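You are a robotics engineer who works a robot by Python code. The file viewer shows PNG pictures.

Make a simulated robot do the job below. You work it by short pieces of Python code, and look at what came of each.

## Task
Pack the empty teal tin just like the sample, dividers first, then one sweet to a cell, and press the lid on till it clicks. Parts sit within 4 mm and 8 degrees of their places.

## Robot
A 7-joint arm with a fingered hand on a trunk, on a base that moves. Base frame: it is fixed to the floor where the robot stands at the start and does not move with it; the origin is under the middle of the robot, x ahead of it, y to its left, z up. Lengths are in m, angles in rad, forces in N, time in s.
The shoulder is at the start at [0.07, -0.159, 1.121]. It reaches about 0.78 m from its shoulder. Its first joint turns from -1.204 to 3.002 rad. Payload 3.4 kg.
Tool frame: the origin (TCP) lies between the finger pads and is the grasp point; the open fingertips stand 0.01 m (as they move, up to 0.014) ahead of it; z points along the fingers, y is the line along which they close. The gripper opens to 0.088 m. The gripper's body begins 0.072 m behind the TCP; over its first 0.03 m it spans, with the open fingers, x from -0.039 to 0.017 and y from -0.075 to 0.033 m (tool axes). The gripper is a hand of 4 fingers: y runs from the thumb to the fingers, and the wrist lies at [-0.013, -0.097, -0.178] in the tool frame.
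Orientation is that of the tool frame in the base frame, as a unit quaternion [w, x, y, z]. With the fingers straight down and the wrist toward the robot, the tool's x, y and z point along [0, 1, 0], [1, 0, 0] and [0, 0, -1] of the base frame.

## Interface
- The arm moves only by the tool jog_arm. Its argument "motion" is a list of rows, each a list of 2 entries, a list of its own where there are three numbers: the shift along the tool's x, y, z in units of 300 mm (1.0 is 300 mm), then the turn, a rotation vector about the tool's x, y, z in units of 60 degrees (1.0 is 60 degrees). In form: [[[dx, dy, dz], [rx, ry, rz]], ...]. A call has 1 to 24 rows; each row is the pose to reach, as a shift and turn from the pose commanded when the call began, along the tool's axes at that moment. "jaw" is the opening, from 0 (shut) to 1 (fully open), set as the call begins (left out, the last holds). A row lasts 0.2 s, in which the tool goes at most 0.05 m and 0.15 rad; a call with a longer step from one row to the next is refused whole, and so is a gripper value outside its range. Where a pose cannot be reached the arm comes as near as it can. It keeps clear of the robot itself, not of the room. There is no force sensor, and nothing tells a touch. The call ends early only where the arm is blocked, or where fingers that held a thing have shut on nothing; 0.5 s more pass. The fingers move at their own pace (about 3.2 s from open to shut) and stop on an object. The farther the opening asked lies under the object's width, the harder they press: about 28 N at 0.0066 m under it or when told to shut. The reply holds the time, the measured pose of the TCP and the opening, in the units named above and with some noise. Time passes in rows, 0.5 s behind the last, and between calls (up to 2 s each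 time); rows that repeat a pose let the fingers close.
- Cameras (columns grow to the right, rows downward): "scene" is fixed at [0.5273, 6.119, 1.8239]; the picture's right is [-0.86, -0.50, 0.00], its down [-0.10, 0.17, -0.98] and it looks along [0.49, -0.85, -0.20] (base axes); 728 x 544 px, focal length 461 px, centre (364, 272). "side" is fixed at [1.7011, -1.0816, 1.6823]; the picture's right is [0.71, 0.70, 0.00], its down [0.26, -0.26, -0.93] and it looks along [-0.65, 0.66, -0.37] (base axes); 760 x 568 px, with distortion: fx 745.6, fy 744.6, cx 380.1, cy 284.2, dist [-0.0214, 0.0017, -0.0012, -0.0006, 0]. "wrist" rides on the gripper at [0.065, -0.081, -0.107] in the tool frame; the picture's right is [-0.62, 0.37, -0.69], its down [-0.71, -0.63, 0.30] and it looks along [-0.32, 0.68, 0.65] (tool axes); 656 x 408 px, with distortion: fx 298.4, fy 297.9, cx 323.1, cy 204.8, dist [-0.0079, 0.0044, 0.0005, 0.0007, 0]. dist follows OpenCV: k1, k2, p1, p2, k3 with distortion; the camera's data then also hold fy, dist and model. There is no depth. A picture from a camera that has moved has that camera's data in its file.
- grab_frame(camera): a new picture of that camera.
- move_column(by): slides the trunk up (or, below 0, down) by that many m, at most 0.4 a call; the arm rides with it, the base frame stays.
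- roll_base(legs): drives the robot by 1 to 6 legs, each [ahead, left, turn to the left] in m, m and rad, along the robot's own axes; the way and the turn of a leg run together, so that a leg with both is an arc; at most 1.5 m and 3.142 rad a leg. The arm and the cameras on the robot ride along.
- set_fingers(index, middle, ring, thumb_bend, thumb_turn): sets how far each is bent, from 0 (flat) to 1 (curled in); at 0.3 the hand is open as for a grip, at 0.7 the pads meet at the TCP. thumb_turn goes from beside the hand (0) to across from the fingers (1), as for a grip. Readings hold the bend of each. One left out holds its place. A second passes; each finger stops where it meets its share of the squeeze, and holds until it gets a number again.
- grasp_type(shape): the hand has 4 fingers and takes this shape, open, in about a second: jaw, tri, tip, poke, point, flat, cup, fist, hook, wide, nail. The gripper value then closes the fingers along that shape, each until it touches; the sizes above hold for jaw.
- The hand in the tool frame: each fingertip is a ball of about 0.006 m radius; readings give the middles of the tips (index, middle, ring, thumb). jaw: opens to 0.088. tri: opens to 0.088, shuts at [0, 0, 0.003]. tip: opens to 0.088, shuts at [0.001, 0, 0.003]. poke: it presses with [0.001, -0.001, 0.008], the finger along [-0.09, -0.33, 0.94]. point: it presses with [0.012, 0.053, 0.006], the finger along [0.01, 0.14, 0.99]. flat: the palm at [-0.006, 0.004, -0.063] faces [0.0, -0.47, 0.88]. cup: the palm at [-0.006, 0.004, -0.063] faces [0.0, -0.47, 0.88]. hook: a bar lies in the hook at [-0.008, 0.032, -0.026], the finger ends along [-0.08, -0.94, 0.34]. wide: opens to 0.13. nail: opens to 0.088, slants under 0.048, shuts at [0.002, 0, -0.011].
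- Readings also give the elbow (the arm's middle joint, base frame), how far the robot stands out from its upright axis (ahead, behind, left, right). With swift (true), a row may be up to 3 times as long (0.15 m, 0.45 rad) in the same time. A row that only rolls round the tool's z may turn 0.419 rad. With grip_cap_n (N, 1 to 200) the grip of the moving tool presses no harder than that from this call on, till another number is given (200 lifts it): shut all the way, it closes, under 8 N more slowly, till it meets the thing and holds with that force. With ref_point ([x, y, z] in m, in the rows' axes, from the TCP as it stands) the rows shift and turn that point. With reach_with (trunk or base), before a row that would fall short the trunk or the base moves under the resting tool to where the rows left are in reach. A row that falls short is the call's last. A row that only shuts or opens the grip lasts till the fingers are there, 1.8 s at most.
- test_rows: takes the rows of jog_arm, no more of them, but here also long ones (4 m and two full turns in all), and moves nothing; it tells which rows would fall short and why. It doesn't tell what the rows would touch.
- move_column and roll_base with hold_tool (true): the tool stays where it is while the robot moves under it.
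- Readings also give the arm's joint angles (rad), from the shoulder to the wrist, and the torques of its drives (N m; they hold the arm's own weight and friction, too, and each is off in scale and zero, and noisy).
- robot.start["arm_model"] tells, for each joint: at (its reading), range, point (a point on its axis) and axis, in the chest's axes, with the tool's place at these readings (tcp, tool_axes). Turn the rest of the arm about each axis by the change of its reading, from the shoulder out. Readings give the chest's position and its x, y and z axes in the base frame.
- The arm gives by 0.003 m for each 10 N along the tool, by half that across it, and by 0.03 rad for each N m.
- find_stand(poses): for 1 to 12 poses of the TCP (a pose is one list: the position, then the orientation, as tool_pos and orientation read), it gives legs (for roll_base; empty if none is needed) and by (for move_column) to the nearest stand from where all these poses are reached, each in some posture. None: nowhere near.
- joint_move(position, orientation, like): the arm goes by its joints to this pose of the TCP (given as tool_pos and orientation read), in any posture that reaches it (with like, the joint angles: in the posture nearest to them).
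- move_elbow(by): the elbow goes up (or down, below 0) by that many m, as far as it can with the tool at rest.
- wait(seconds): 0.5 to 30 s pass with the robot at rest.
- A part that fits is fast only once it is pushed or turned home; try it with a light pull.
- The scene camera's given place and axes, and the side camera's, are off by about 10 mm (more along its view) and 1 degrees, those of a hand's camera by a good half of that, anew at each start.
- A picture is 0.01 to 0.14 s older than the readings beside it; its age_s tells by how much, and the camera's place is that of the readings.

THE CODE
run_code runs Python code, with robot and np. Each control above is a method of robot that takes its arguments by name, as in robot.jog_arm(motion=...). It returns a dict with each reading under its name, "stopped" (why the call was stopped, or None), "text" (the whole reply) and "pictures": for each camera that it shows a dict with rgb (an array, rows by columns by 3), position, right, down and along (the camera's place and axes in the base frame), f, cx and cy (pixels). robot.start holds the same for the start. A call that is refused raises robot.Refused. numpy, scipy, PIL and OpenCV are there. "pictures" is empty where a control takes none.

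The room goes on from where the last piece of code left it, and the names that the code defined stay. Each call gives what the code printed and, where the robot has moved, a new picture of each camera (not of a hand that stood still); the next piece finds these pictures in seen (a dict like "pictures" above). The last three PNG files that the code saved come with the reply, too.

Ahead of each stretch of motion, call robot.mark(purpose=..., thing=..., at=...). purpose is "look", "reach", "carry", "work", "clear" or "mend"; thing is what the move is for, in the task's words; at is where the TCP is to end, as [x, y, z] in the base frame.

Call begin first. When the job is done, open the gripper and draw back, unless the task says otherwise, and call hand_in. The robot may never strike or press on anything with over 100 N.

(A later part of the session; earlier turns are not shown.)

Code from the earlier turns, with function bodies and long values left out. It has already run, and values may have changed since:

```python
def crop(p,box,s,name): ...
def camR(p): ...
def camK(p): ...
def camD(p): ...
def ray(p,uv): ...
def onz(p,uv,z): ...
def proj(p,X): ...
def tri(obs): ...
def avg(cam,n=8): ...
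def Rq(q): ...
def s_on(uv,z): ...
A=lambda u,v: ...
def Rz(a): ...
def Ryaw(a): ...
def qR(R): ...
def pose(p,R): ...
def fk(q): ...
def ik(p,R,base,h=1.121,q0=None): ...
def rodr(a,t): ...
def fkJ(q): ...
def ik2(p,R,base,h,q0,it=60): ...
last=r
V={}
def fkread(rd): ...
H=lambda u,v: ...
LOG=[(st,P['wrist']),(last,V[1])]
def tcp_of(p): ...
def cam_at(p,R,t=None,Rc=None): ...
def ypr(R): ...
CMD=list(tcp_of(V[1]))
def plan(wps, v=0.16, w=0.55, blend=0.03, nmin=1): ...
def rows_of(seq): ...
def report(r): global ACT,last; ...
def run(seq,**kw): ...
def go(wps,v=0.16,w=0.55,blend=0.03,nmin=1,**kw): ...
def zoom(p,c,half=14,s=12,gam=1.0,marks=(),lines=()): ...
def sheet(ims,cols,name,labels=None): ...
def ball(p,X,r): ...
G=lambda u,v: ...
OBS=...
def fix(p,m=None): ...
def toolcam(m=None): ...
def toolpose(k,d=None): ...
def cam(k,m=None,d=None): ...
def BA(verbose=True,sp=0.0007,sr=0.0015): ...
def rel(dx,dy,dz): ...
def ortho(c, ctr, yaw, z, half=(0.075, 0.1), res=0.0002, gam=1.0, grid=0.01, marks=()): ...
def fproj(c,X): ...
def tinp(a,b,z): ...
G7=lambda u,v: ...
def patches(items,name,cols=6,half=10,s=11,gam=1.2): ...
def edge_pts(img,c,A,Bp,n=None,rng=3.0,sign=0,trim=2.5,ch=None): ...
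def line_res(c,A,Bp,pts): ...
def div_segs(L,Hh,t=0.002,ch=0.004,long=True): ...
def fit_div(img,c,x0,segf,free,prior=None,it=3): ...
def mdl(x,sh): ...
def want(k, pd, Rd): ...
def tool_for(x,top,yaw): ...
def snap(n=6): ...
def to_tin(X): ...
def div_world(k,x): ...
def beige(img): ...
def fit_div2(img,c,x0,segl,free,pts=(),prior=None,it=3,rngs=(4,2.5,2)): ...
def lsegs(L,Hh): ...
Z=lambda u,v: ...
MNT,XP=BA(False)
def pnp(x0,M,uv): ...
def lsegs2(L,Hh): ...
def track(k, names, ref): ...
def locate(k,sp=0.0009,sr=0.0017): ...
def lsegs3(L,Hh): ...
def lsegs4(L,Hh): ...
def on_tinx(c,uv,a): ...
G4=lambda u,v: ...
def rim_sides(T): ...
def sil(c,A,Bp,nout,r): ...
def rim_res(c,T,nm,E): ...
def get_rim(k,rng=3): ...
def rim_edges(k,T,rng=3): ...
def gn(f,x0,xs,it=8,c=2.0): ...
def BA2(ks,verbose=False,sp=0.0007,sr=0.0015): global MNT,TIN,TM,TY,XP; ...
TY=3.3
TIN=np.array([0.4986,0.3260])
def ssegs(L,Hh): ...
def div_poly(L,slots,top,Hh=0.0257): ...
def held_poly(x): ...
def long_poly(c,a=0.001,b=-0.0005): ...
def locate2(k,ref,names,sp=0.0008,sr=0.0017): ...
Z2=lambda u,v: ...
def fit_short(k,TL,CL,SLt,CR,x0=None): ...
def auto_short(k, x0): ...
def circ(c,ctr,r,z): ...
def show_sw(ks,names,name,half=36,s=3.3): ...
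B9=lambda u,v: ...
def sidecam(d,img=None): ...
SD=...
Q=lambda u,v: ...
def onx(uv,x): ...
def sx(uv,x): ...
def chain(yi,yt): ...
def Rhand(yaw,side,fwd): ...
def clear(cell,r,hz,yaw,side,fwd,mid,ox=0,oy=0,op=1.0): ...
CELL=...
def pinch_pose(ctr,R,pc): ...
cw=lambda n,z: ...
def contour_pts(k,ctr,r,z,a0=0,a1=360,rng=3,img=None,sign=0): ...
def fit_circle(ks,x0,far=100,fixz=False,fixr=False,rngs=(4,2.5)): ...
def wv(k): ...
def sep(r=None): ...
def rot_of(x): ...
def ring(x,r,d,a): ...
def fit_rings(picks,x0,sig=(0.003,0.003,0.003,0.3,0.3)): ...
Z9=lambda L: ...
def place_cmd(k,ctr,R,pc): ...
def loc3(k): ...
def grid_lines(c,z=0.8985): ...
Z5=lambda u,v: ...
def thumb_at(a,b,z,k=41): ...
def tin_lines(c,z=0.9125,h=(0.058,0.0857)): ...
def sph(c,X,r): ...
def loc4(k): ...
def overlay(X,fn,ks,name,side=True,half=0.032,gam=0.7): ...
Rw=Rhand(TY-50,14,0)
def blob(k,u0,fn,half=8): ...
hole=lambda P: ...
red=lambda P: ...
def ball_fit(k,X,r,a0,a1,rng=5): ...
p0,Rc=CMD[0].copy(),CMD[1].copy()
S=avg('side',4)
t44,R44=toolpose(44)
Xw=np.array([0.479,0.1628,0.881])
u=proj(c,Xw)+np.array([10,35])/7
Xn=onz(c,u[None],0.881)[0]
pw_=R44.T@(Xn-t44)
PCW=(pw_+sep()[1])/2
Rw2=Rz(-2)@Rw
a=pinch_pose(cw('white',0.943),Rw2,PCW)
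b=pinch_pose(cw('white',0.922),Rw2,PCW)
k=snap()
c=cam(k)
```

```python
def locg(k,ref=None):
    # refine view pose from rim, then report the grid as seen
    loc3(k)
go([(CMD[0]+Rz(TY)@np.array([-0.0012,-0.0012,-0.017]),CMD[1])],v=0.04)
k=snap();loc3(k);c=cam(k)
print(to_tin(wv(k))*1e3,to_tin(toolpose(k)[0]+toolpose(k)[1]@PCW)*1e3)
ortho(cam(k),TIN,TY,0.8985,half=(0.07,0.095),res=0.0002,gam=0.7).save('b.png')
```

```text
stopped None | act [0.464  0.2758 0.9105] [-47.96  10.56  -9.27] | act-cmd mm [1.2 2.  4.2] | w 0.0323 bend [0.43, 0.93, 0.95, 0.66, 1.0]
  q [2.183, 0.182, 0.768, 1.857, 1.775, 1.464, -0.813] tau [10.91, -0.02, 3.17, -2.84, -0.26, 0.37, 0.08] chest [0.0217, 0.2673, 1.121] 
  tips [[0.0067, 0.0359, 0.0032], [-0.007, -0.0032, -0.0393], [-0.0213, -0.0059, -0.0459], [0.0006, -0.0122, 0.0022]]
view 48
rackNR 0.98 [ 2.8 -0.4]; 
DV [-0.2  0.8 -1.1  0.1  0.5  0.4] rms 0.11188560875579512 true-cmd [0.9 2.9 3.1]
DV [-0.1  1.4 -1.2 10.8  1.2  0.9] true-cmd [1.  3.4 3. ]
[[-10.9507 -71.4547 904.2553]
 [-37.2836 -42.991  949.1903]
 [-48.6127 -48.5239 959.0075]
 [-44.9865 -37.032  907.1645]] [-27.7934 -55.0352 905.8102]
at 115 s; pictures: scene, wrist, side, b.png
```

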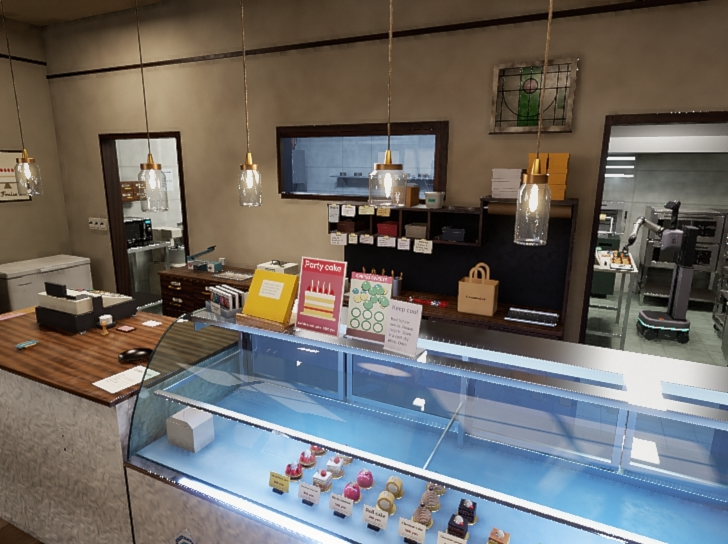

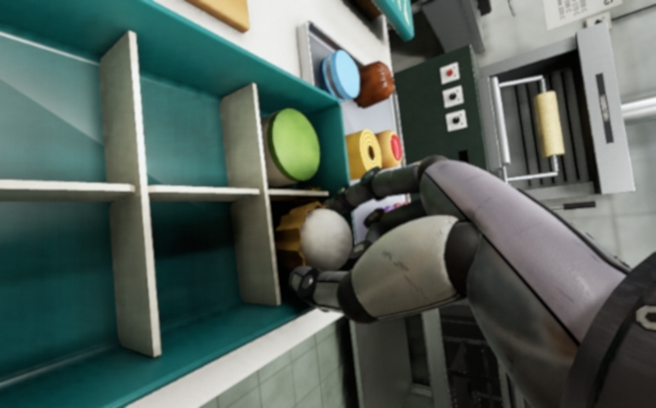

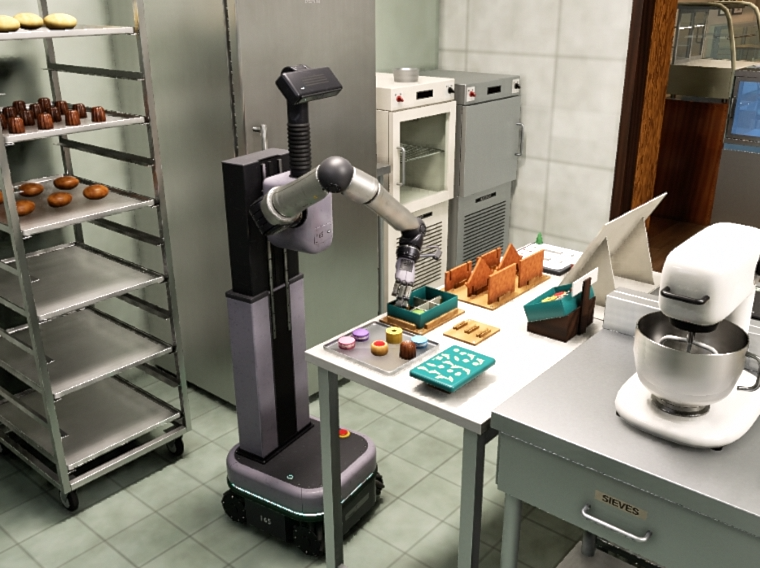

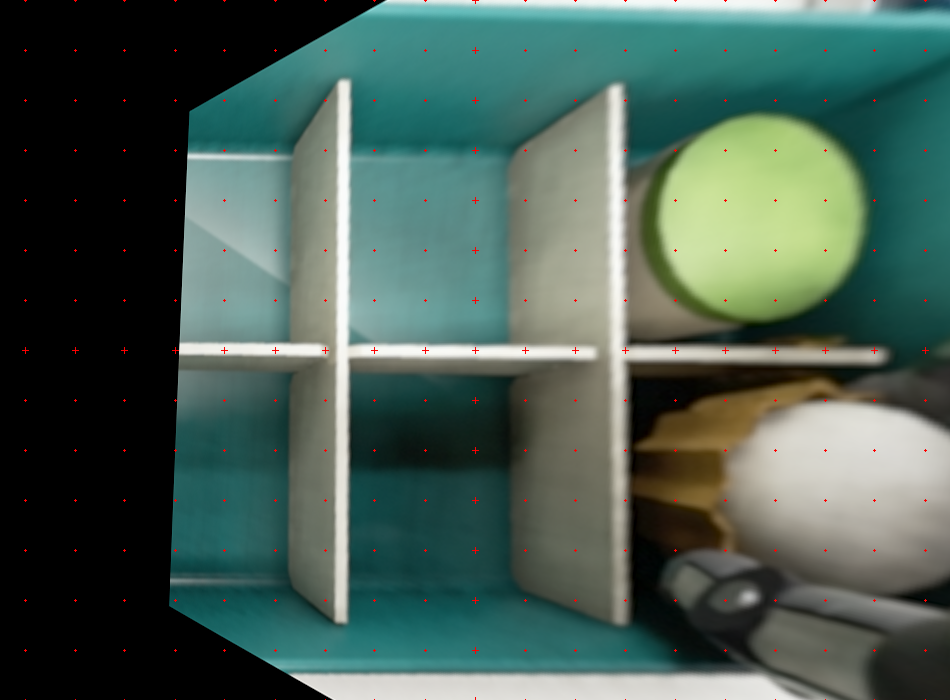

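```python
go([(CMD[0]+Rz(TY)@np.array([0.0,-0.0003,-0.0145]),CMD[1])],v=0.03)
robot.mark(purpose='clear',thing='white truffle',at=list(map(float,CMD[0]+(0,0,0.045))))
r=robot.set_fingers(index=0.40,thumb_bend=0.63,thumb_turn=1.0);report(r);print(sep())
k=snap();loc3(k);c=cam(k)
print(to_tin(wv(k))*1e3,to_tin(toolpose(k)[0]+toolpose(k)[1]@PCW)*1e3)
ortho(cam(k),TIN,TY,0.8985,half=(0.07,0.095),res=0.0002,gam=0.7).save('b.png')
zoom(V[k],(315,236),(90,75),7,0.7).save('a.png')
```

```text
stopped None | act [0.4629 0.2751 0.8959] [-47.94  10.45  -9.3 ] | act-cmd mm [0.1 1.6 4.1] | w 0.0315 bend [0.45, 0.93, 0.95, 0.65, 1.0]
  q [2.15, 0.166, 0.752, 1.852, 1.756, 1.445, -0.785] tau [9.87, 0.79, 2.63, -2.11, -0.11, 0.19, -0.03] chest [0.0209, 0.2672, 1.1207] 
  tips [[0.0052, 0.034, 0.0028], [-0.007, -0.0032, -0.0393], [-0.0213, -0.0059, -0.0459], [0.0006, -0.0122, 0.0022]]
stopped None | act [0.4637 0.2756 0.895 ] [-48.34  10.6   -9.27] | act-cmd mm [0.9 2.1 3.2] | w 0.035 bend [0.44, 0.93, 0.95, 0.6, 1.0]
  q [2.149, 0.168, 0.75, 1.848, 1.759, 1.447, -0.785] tau [9.79, -0.37, 3.45, -2.17, 0.02, 0.18, -0.27] chest [0.0212, 0.2671, 1.1207] 
  tips [[0.0037, 0.0354, 0.0025], [-0.007, -0.0032, -0.0393], [-0.0213, -0.0059, -0.0459], [0.0011, -0.0146, 0.002]]
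(np.float64(0.05007005092867392), array([0.0024, 0.0104, 0.0023]))
view 49
rackNR 0.98 [ 1.6 -1.8]; 
DV [-0.7  0.1 -0.9  0.   0.5  0. ] rms 0.08591157101769746 true-cmd [0.2 2.2 2.3]
DV [-0.  -0.4 -1.9  0.2  0.2 -0.2] true-cmd [0.9 1.8 1.4]
[[-13.8398 -74.9194 889.8248]
 [-37.5031 -44.4568 932.9962]
 [-48.8799 -49.7872 942.8702]
 [-46.1727 -36.7057 890.9722]] [-28.0794 -57.0832 889.7675]
at 119 s; pictures: scene, wrist, side, b.png, a.png
```

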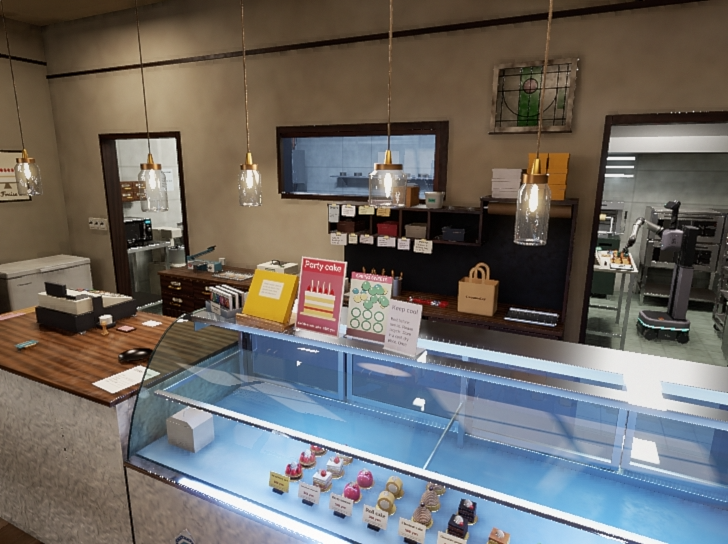

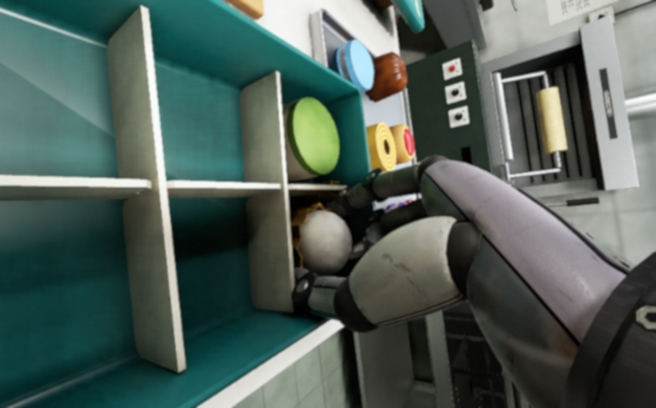

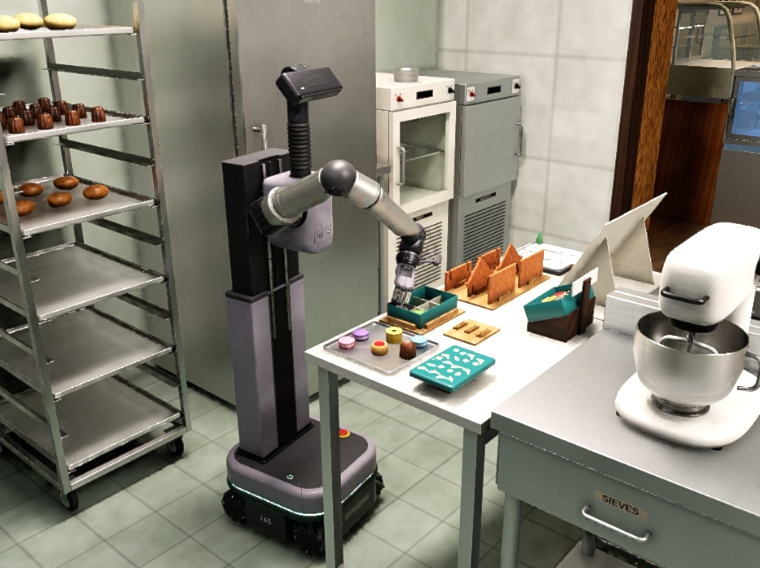

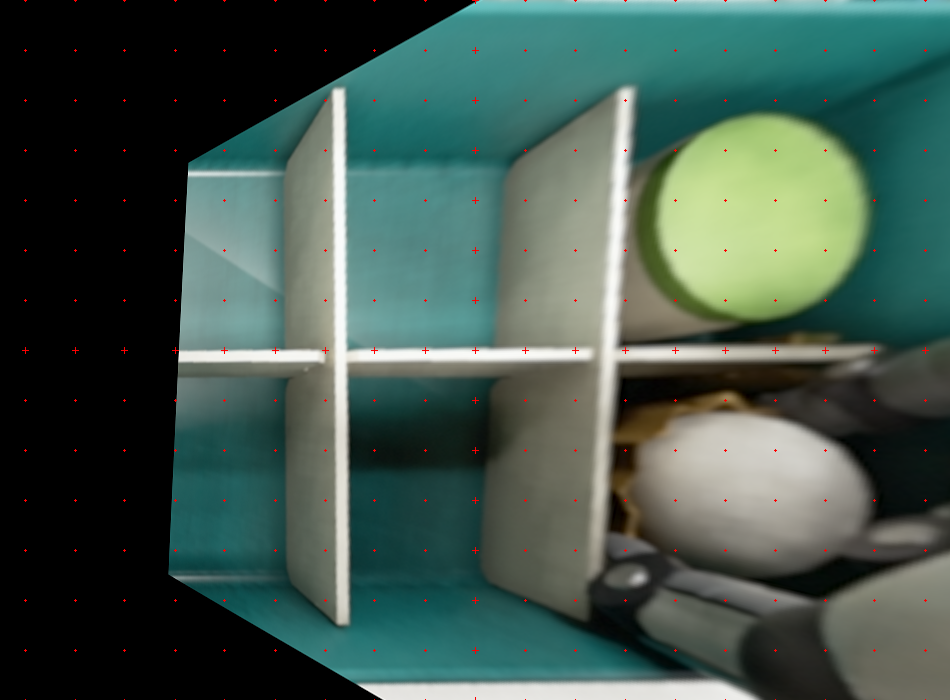

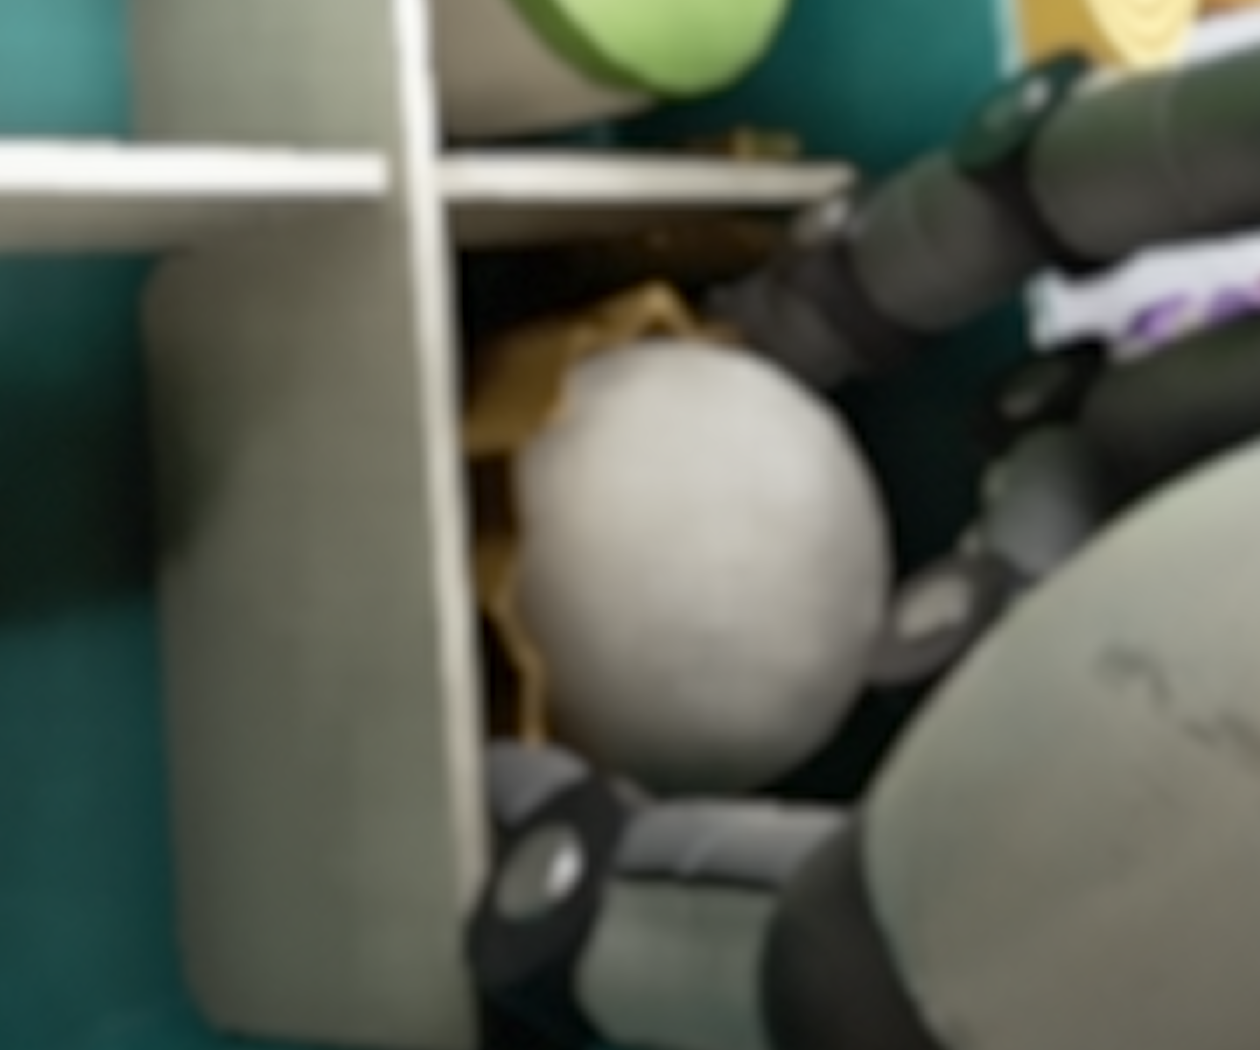

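```python
go([(CMD[0]+Rz(TY)@np.array([0.0,-0.0005,0.016]),CMD[1])],v=0.015);print(sep())
k=snap();loc3(k);c=cam(k)
print(to_tin(wv(k))*1e3,to_tin(toolpose(k)[0]+toolpose(k)[1]@PCW)*1e3)
Wn=cw('white',0.8915)
ortho(cam(k),TIN,TY,0.8985,half=(0.07,0.095),res=0.0002,gam=0.7).save('b.png')
zoom(V[k],(300,236),(90,75),7,0.7,lines=[sph(c,Wn,0.0172),circ(c,Wn,0.020,0.892)]).save('a.png')
```

```text
stopped None | act [0.4634 0.275  0.9085] [-47.61  10.6   -9.33] | act-cmd mm [0.6 2.  0.7] | w 0.0399 bend [0.4, 0.93, 0.95, 0.62, 1.0]
  q [2.183, 0.183, 0.768, 1.864, 1.772, 1.463, -0.812] tau [11.81, 1.21, 2.47, -2.88, -0.13, 1.01, 0.01] chest [0.0213, 0.2677, 1.1207] 
  tips [[0.0047, 0.0383, 0.003], [-0.007, -0.0032, -0.0393], [-0.0213, -0.0059, -0.0459], [0.0008, -0.0168, 0.0034]]
(np.float64(0.05523929760596164), array([0.0028, 0.0108, 0.0032]))
view 50
rackNR 0.98 [1.6 0.8]; 
DV [ 0.2  0.6 -0.3  0.1  0.1  0.3] rms 0.058325280969630335 true-cmd [0.8 2.6 0.4]
DV [0.1 3.5 0.6 1.4 0.9 0.4] true-cmd [0.7 5.5 1.3]
[[-11.0536 -73.1331 904.9018]
 [-37.4511 -41.3358 948.9533]
 [-48.7319 -46.8371 958.8436]
 [-48.1923 -32.2495 905.6964]] [-27.9808 -53.731  905.6679]
at 121 s; pictures: scene, wrist, side, b.png, a.png
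```

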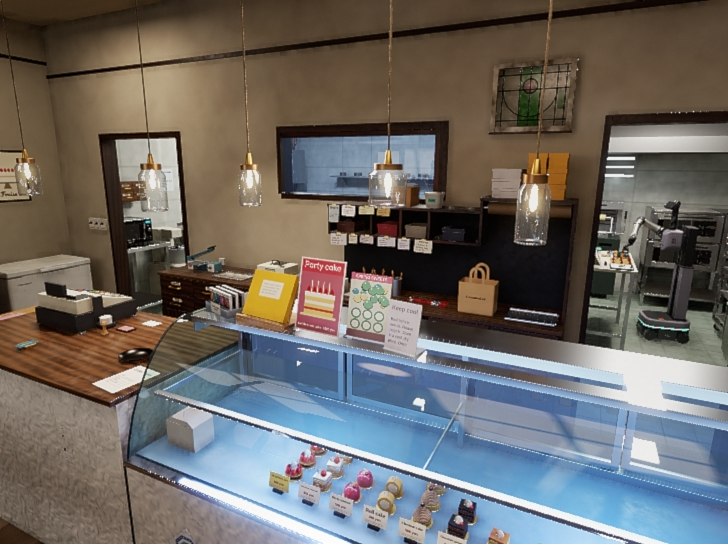

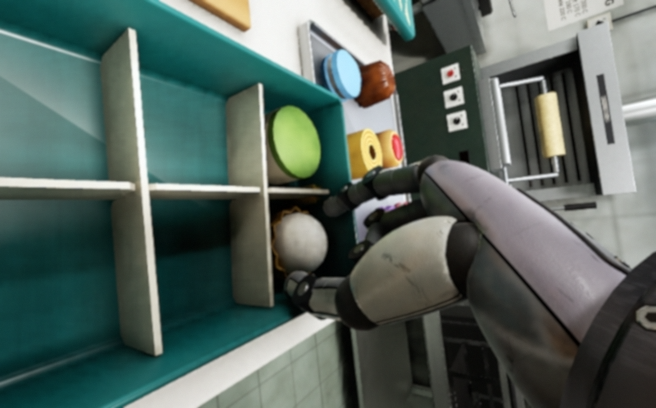

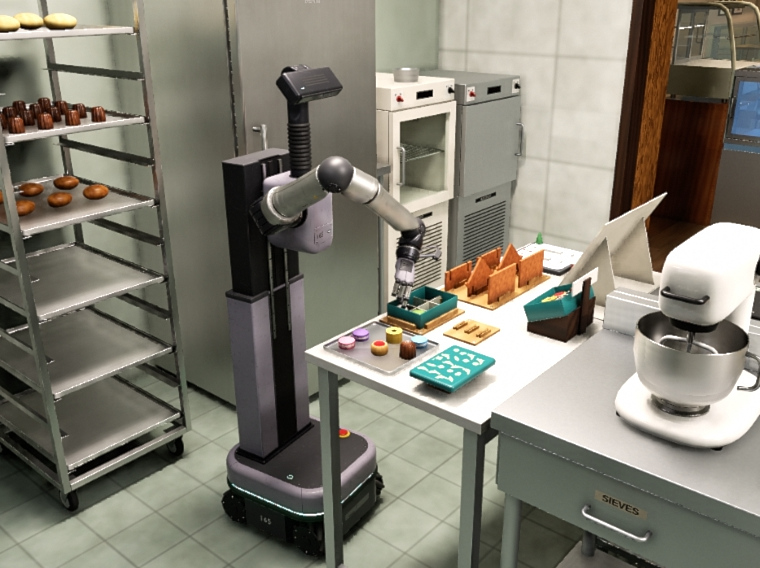

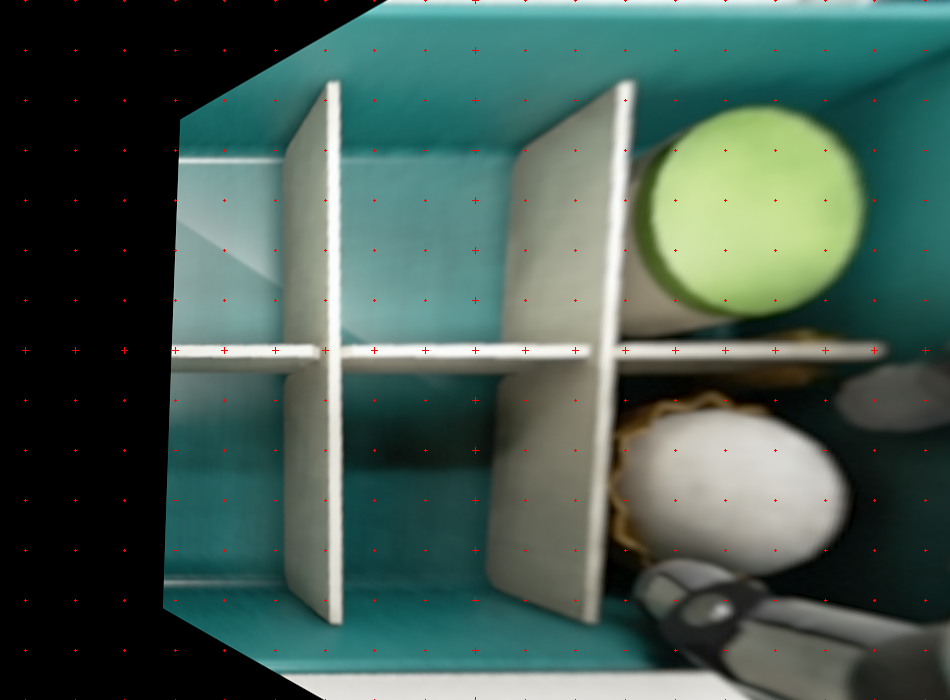

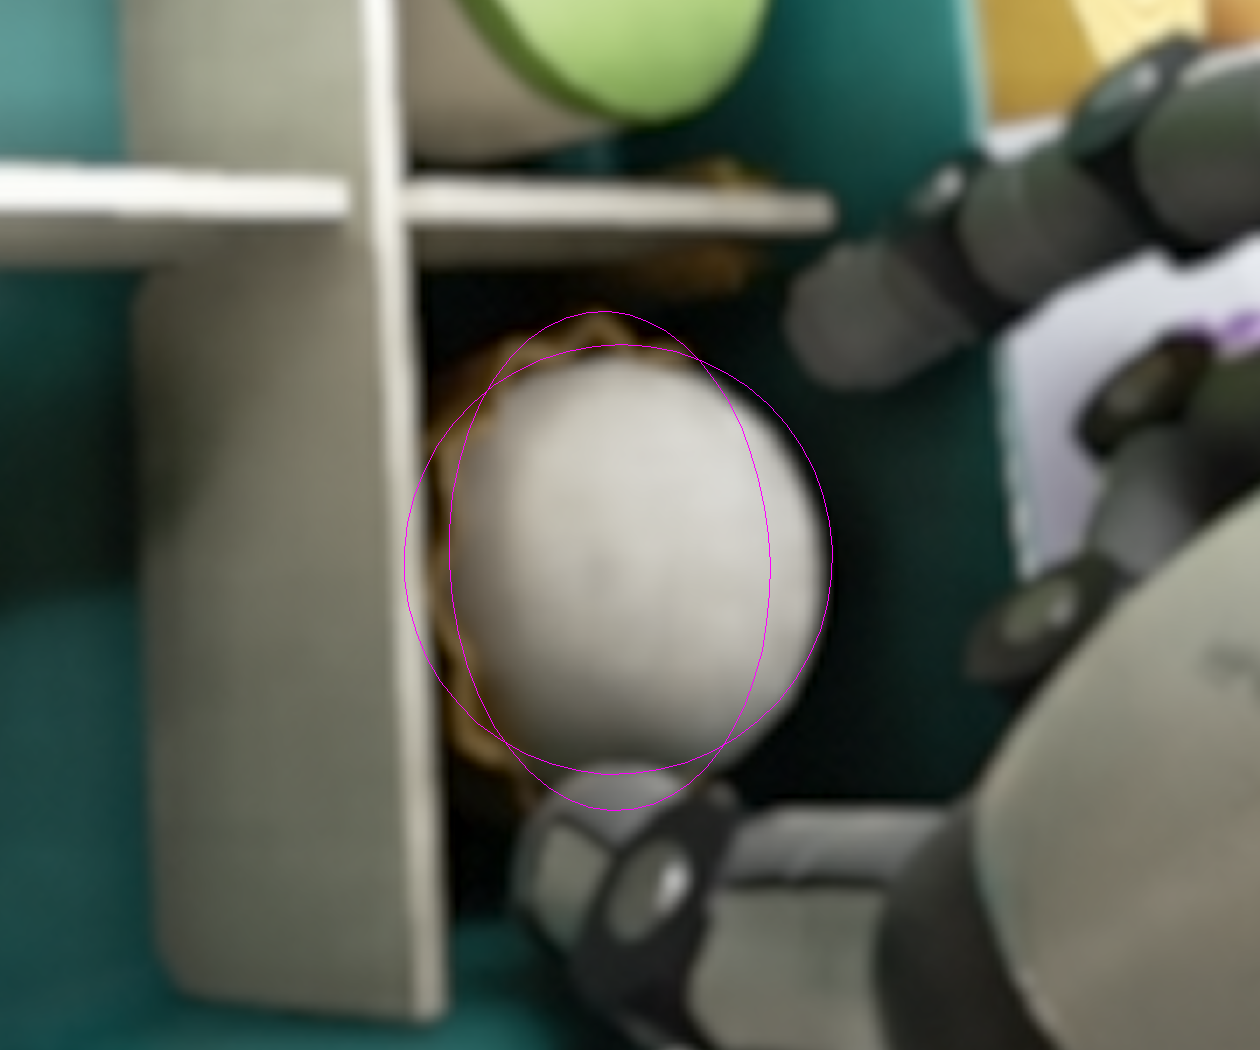

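```python
S=avg('side',8);cs=sidecam(SD,S)
for kk in (46,):
    OBS['baum'][kk]=blob(kk,proj(cam(kk),XP['baum']),hole,16);OBS['jam'][kk]=blob(kk,proj(cam(kk),XP['jam']),red,22);loc4(kk)
C=np.array([0.630,0.119,0.882])
fnC=lambda c:[circ(c,C,0.020,0.8645),circ(c,C,0.0175,0.889),circ(c,C,0.010,0.897)]
overlay(C,fnC,[1,29,30,33,34,35,41,43,46,47],'a.png')
```

```text
DV [ 1.   0.7 -0.6  0.4  0.2  0. ] true-cmd [-0.2  2.8  1.3] {} [ 0.  -0.9 -0.6  0.6]
at 121 s; pictures: a.png
```

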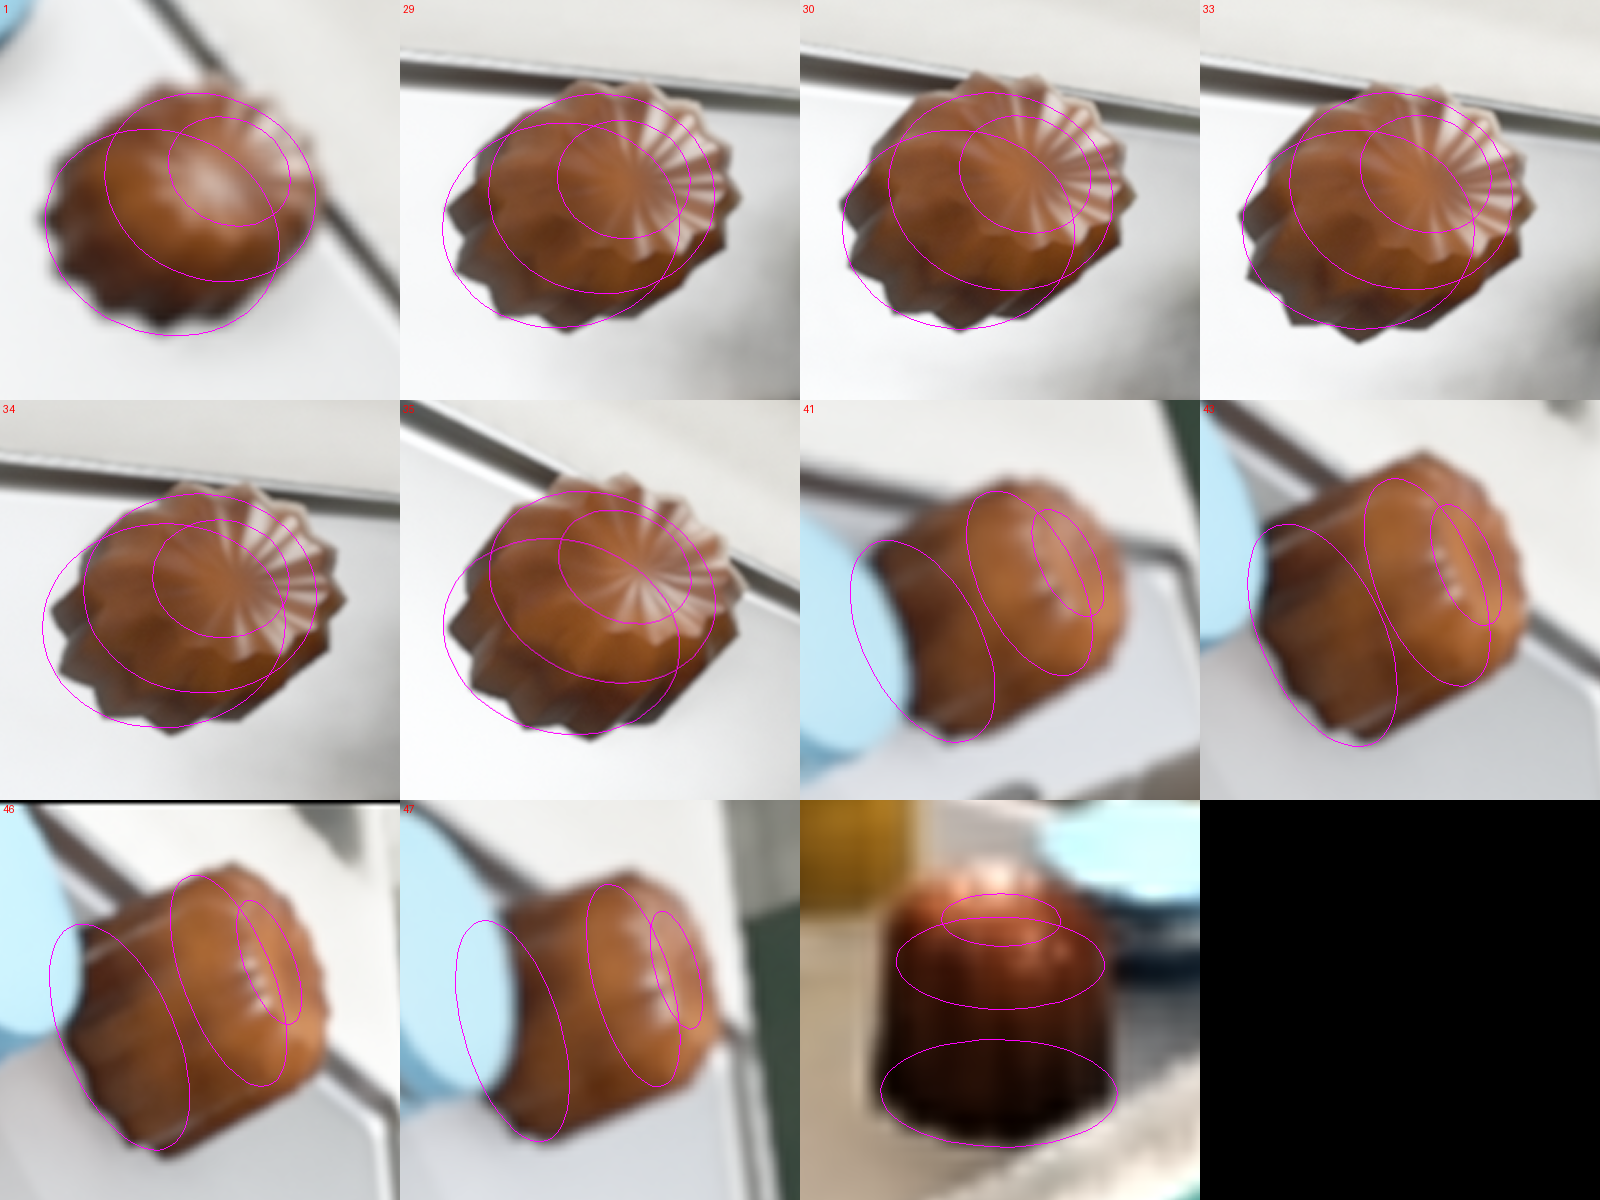

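```python
C=np.array([0.6300,0.1180,0.882])
fnC=lambda c:[circ(c,C,0.021,0.865),circ(c,C,0.0195,0.8935),circ(c,C,0.0135,0.8995),circ(c,C,0.001,0.898)]
overlay(C,fnC,[1,29,35,41,43,46,47],'a.png')
for hz in (25,28,31):
    for mid in (10,14,18):
        print(hz,mid,[np.round(clear(CELL['canele'],19.5,hz,-45,s_,f_,mid),1) for s_,f_ in ((-12,0),(-18,0),(-24,0),(-18,5))])
```

```text
25 10 [array([ 0.2, -1.6]), array([ 1.1, -0.6]), array([ 0.8, -0.5]), array([-1.2, -0.2])]
25 14 [array([ 1.9, -1.7]), array([ 1.6, -0.6]), array([ 1.4, -0.5]), array([ 0.1, -0.2])]
25 18 [array([ 2.1, -1.6]), array([ 2. , -0.5]), array([ 1.9, -0.5]), array([ 1.1, -0.2])]
28 10 [array([ 0.2, -0.9]), array([ 1.1, -0.1]), array([1.9, 0.8]), array([0.2, 0.8])]
28 14 [array([ 2.1, -1. ]), array([ 2.3, -0.1]), array([2.3, 0.8]), array([1. , 0.9])]
28 18 [array([ 2.3, -1. ]), array([ 2.3, -0.1]), array([2.3, 0.8]), array([1.7, 0.8])]
31 10 [array([ 0.6, -0.3]), array([1.3, 0.4]), array([1.9, 1. ]), array([0.5, 1. ])]
31 14 [array([ 2.1, -0.3]), array([2.3, 0.4]), array([2.3, 1.1]), array([1.9, 1.1])]
31 18 [array([ 2.3, -0.4]), array([2.3, 0.3]), array([2.3, 1. ]), array([2.2, 1.1])]
at 121 s; pictures: a.png
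```

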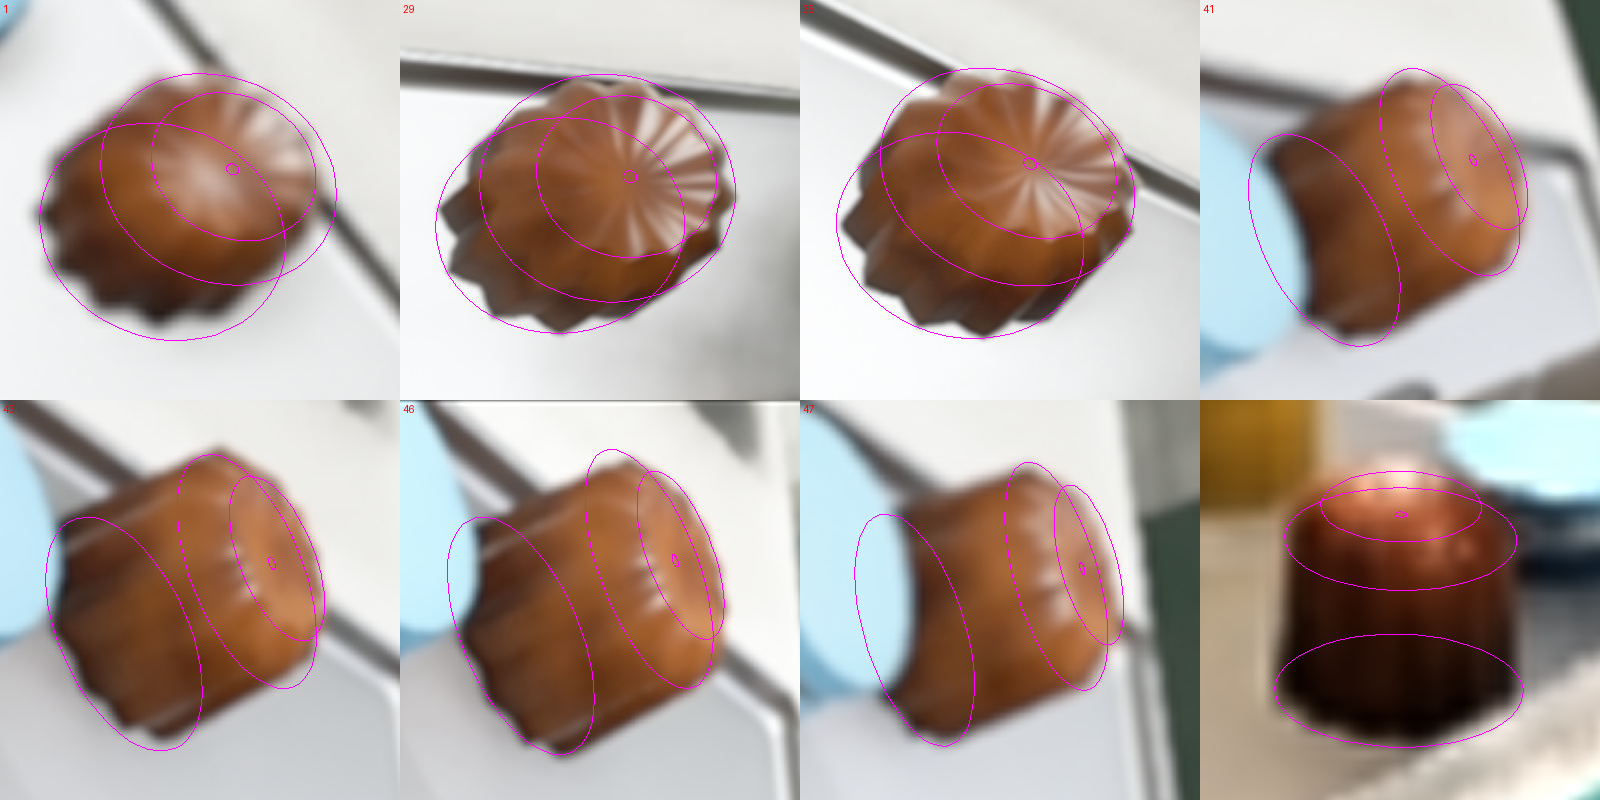

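```python
Rn=Rhand(TY-51,-20,0);pc=np.array([0.0028,0.012,0.003])
pre=pinch_pose(np.r_[C[:2],0.912],Rn,pc)
robot.mark(purpose='reach',thing='canele',at=list(map(float,pinch_pose(np.r_[C[:2],0.8905],Rn,pc)[0])))
tgt=pinch_pose(cw('canele',0.899),Rn,pc)
print(robot.test_rows(motion=rows_of([pre,(pre[0]-(0,0,0.025),Rn),(tgt[0]+(0,0,0.05),Rn),tgt]))['text'])
go([(CMD[0]+(0.003,-0.001,0.012),CMD[1]),(CMD[0]+(0.005,-0.002,0.032),CMD[1]),(pre[0]+(0,0,0.03),Rn),pre],v=0.13,blend=0.010)
r=robot.set_fingers(index=0.36,thumb_bend=0.61,thumb_turn=1.0);report(r);print(sep())
k=snap();c=cam(k)
print(wv(k), wv(k)[[0,3]].mean(0))
S=avg('side',6);cs=sidecam(SD,S)
zoom(V[k],proj(c,C),(90,75),7,0.7,lines=fnC(c)+[sph(c,wv(k)[0],0.006),sph(c,wv(k)[3],0.006)]).save('a.png')
zoom(cs,proj(cs,C+(0,0,0.02)),24,18,0.8,lines=fnC(cs)+[sph(cs,wv(k)[0],0.006),sph(cs,wv(k)[3],0.006)]).save('c.png')
```

```text
every row is in reach
fingertips at the last pose, as now bent (base frame): [[0.543, 0.364, 0.898], [0.496, 0.378, 0.934], [0.482, 0.37, 0.935], [0.503, 0.402, 0.897]]
stopped None | act [0.6209 0.1252 0.9155] [-46.25 -14.54  13.78] | act-cmd mm [1.7 2.5 3.7] | w 0.0386 bend [0.4, 0.93, 0.95, 0.62, 1.0]
  q [2.299, 0.791, 0.461, 1.881, 1.058, 0.953, -0.754] tau [10.54, -4.38, 4.43, -3.24, -0.3, 0.09, -0.01] chest [0.0218, 0.2665, 1.1202] 
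  tips [[0.0053, 0.0394, 0.0048], [-0.007, -0.0032, -0.0393], [-0.0213, -0.0059, -0.0459], [-0.0001, -0.0145, 0.0017]]
stopped None | act [0.6213 0.125  0.9153] [-46.25 -14.53  13.78] | act-cmd mm [2.1 2.3 3.5] | w 0.0451 bend [0.36, 0.93, 0.95, 0.61, 1.0]
  q [2.297, 0.791, 0.461, 1.88, 1.058, 0.951, -0.756] tau [10.66, -3.74, 4.44, -2.9, -0.33, 0.18, 0.03] chest [0.0218, 0.2665, 1.1202] 
  tips [[0.0042, 0.0429, 0.0045], [-0.007, -0.0032, -0.0393], [-0.0213, -0.0059, -0.0459], [0.0002, -0.0166, 0.002]]
(np.float64(0.05968668193156661), array([0.0022, 0.0132, 0.0032]))
view 51
[[0.6541 0.0968 0.9123]
 [0.6044 0.1139 0.9498]
 [0.591  0.1054 0.9512]
 [0.6109 0.1379 0.9135]] [0.6325 0.1173 0.9129]
at 126 s; pictures: scene, wrist, side, a.png, c.png
```

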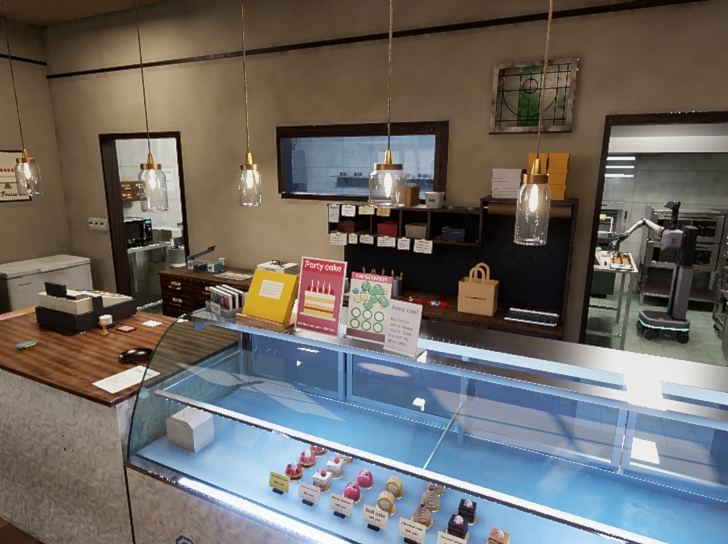

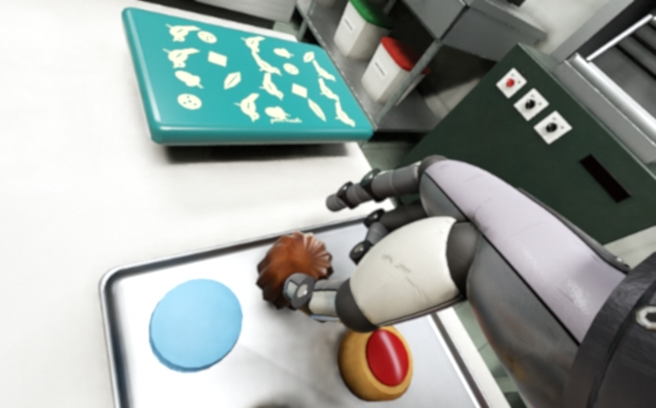

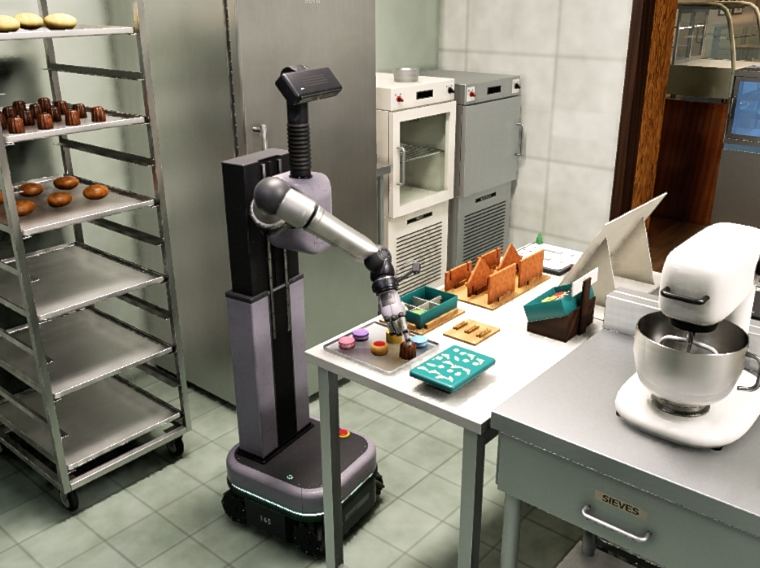

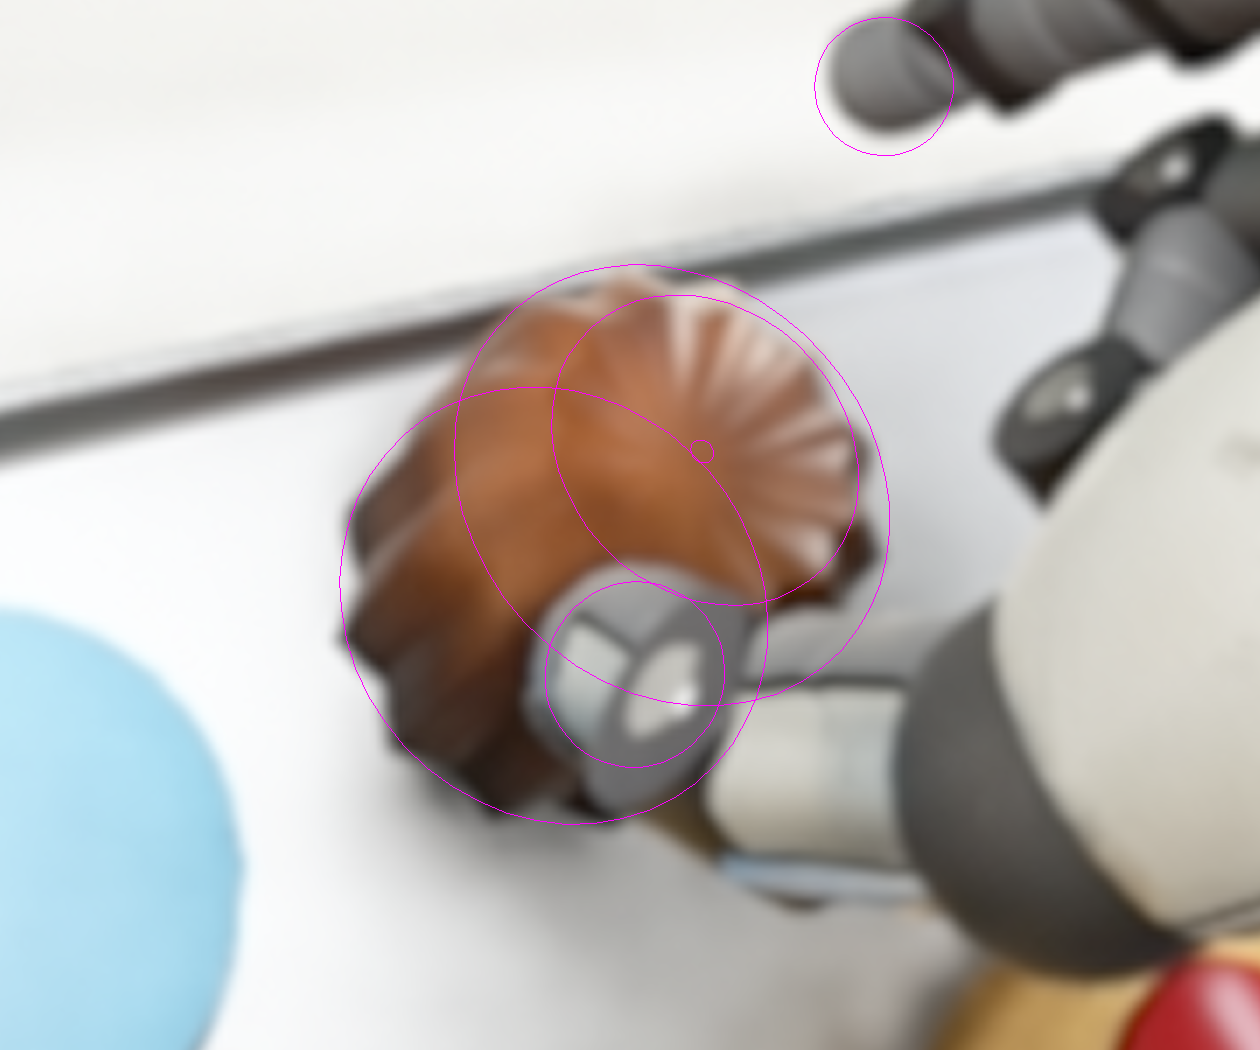

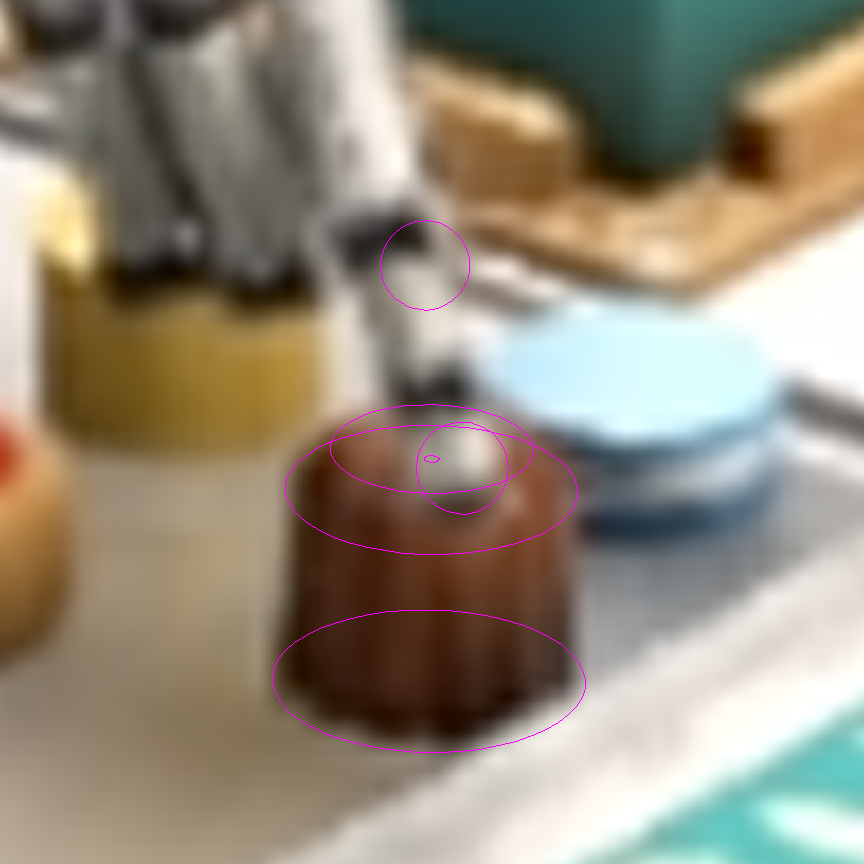

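```python
go([(CMD[0]+(-0.0020,0.0006,-0.0225),CMD[1])],v=0.05)
k=snap(3);print(wv(k)[[0,3]].mean(0))
d=np.r_[C[:2],0.8905]-wv(k)[[0,3]].mean(0)
if np.linalg.norm(d)<0.0028:
    r=robot.set_fingers(index=0.455,thumb_bend=0.665,thumb_turn=1.0);report(r);print(sep())
    k=snap()
c=cam(k)
print(wv(k), wv(k)[[0,3]].mean(0))
S=avg('side',6);cs=sidecam(SD,S)
zoom(V[k],(315,236),(90,75),7,0.7,lines=fnC(c)+[sph(c,wv(k)[0],0.006),sph(c,wv(k)[3],0.006)]).save('a.png')
zoom(cs,proj(cs,C+(0,0,0.02)),24,18,0.8,lines=fnC(cs)+[sph(cs,wv(k)[0],0.006),sph(cs,wv(k)[3],0.006)]).save('c.png')
```

```text
stopped None | act [0.6169 0.1261 0.8918] [-46.1  -14.44  13.88] | act-cmd mm [-0.3  2.9  2.5] | w 0.0452 bend [0.36, 0.93, 0.95, 0.61, 1.0]
  q [2.238, 0.78, 0.454, 1.881, 0.991, 0.937, -0.682] tau [10.24, -4.03, 4.49, -3.02, -0.4, 0.15, 0.07] chest [0.0219, 0.2665, 1.1202] 
  tips [[0.0042, 0.0429, 0.0045], [-0.007, -0.0032, -0.0393], [-0.0213, -0.0059, -0.0459], [0.0002, -0.0166, 0.002]]
view 52
[0.6281 0.1185 0.8894]
stopped None | act [0.6167 0.1239 0.8908] [-46.16 -14.48  13.76] | act-cmd mm [-0.5  0.7  1.6] | w 0.032 bend [0.43, 0.93, 0.95, 0.66, 1.0]
  q [2.239, 0.782, 0.454, 1.883, 0.99, 0.939, -0.681] tau [10.63, -3.71, 4.38, -2.73, -0.31, 0.19, 0.01] chest [0.0219, 0.2664, 1.1202] 
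  tips [[0.0046, 0.0357, 0.0039], [-0.007, -0.0032, -0.0393], [-0.0213, -0.0059, -0.0459], [-0.0001, -0.0113, 0.002]]
(np.float64(0.04727261363622705), array([0.0022, 0.0122, 0.0029]))
view 53
[[0.6448 0.1012 0.8886]
 [0.5998 0.1128 0.9254]
 [0.5864 0.1043 0.9268]
 [0.6095 0.1327 0.8889]] [0.6272 0.117  0.8888]
at 128 s; pictures: scene, wrist, side, a.png, c.png
```

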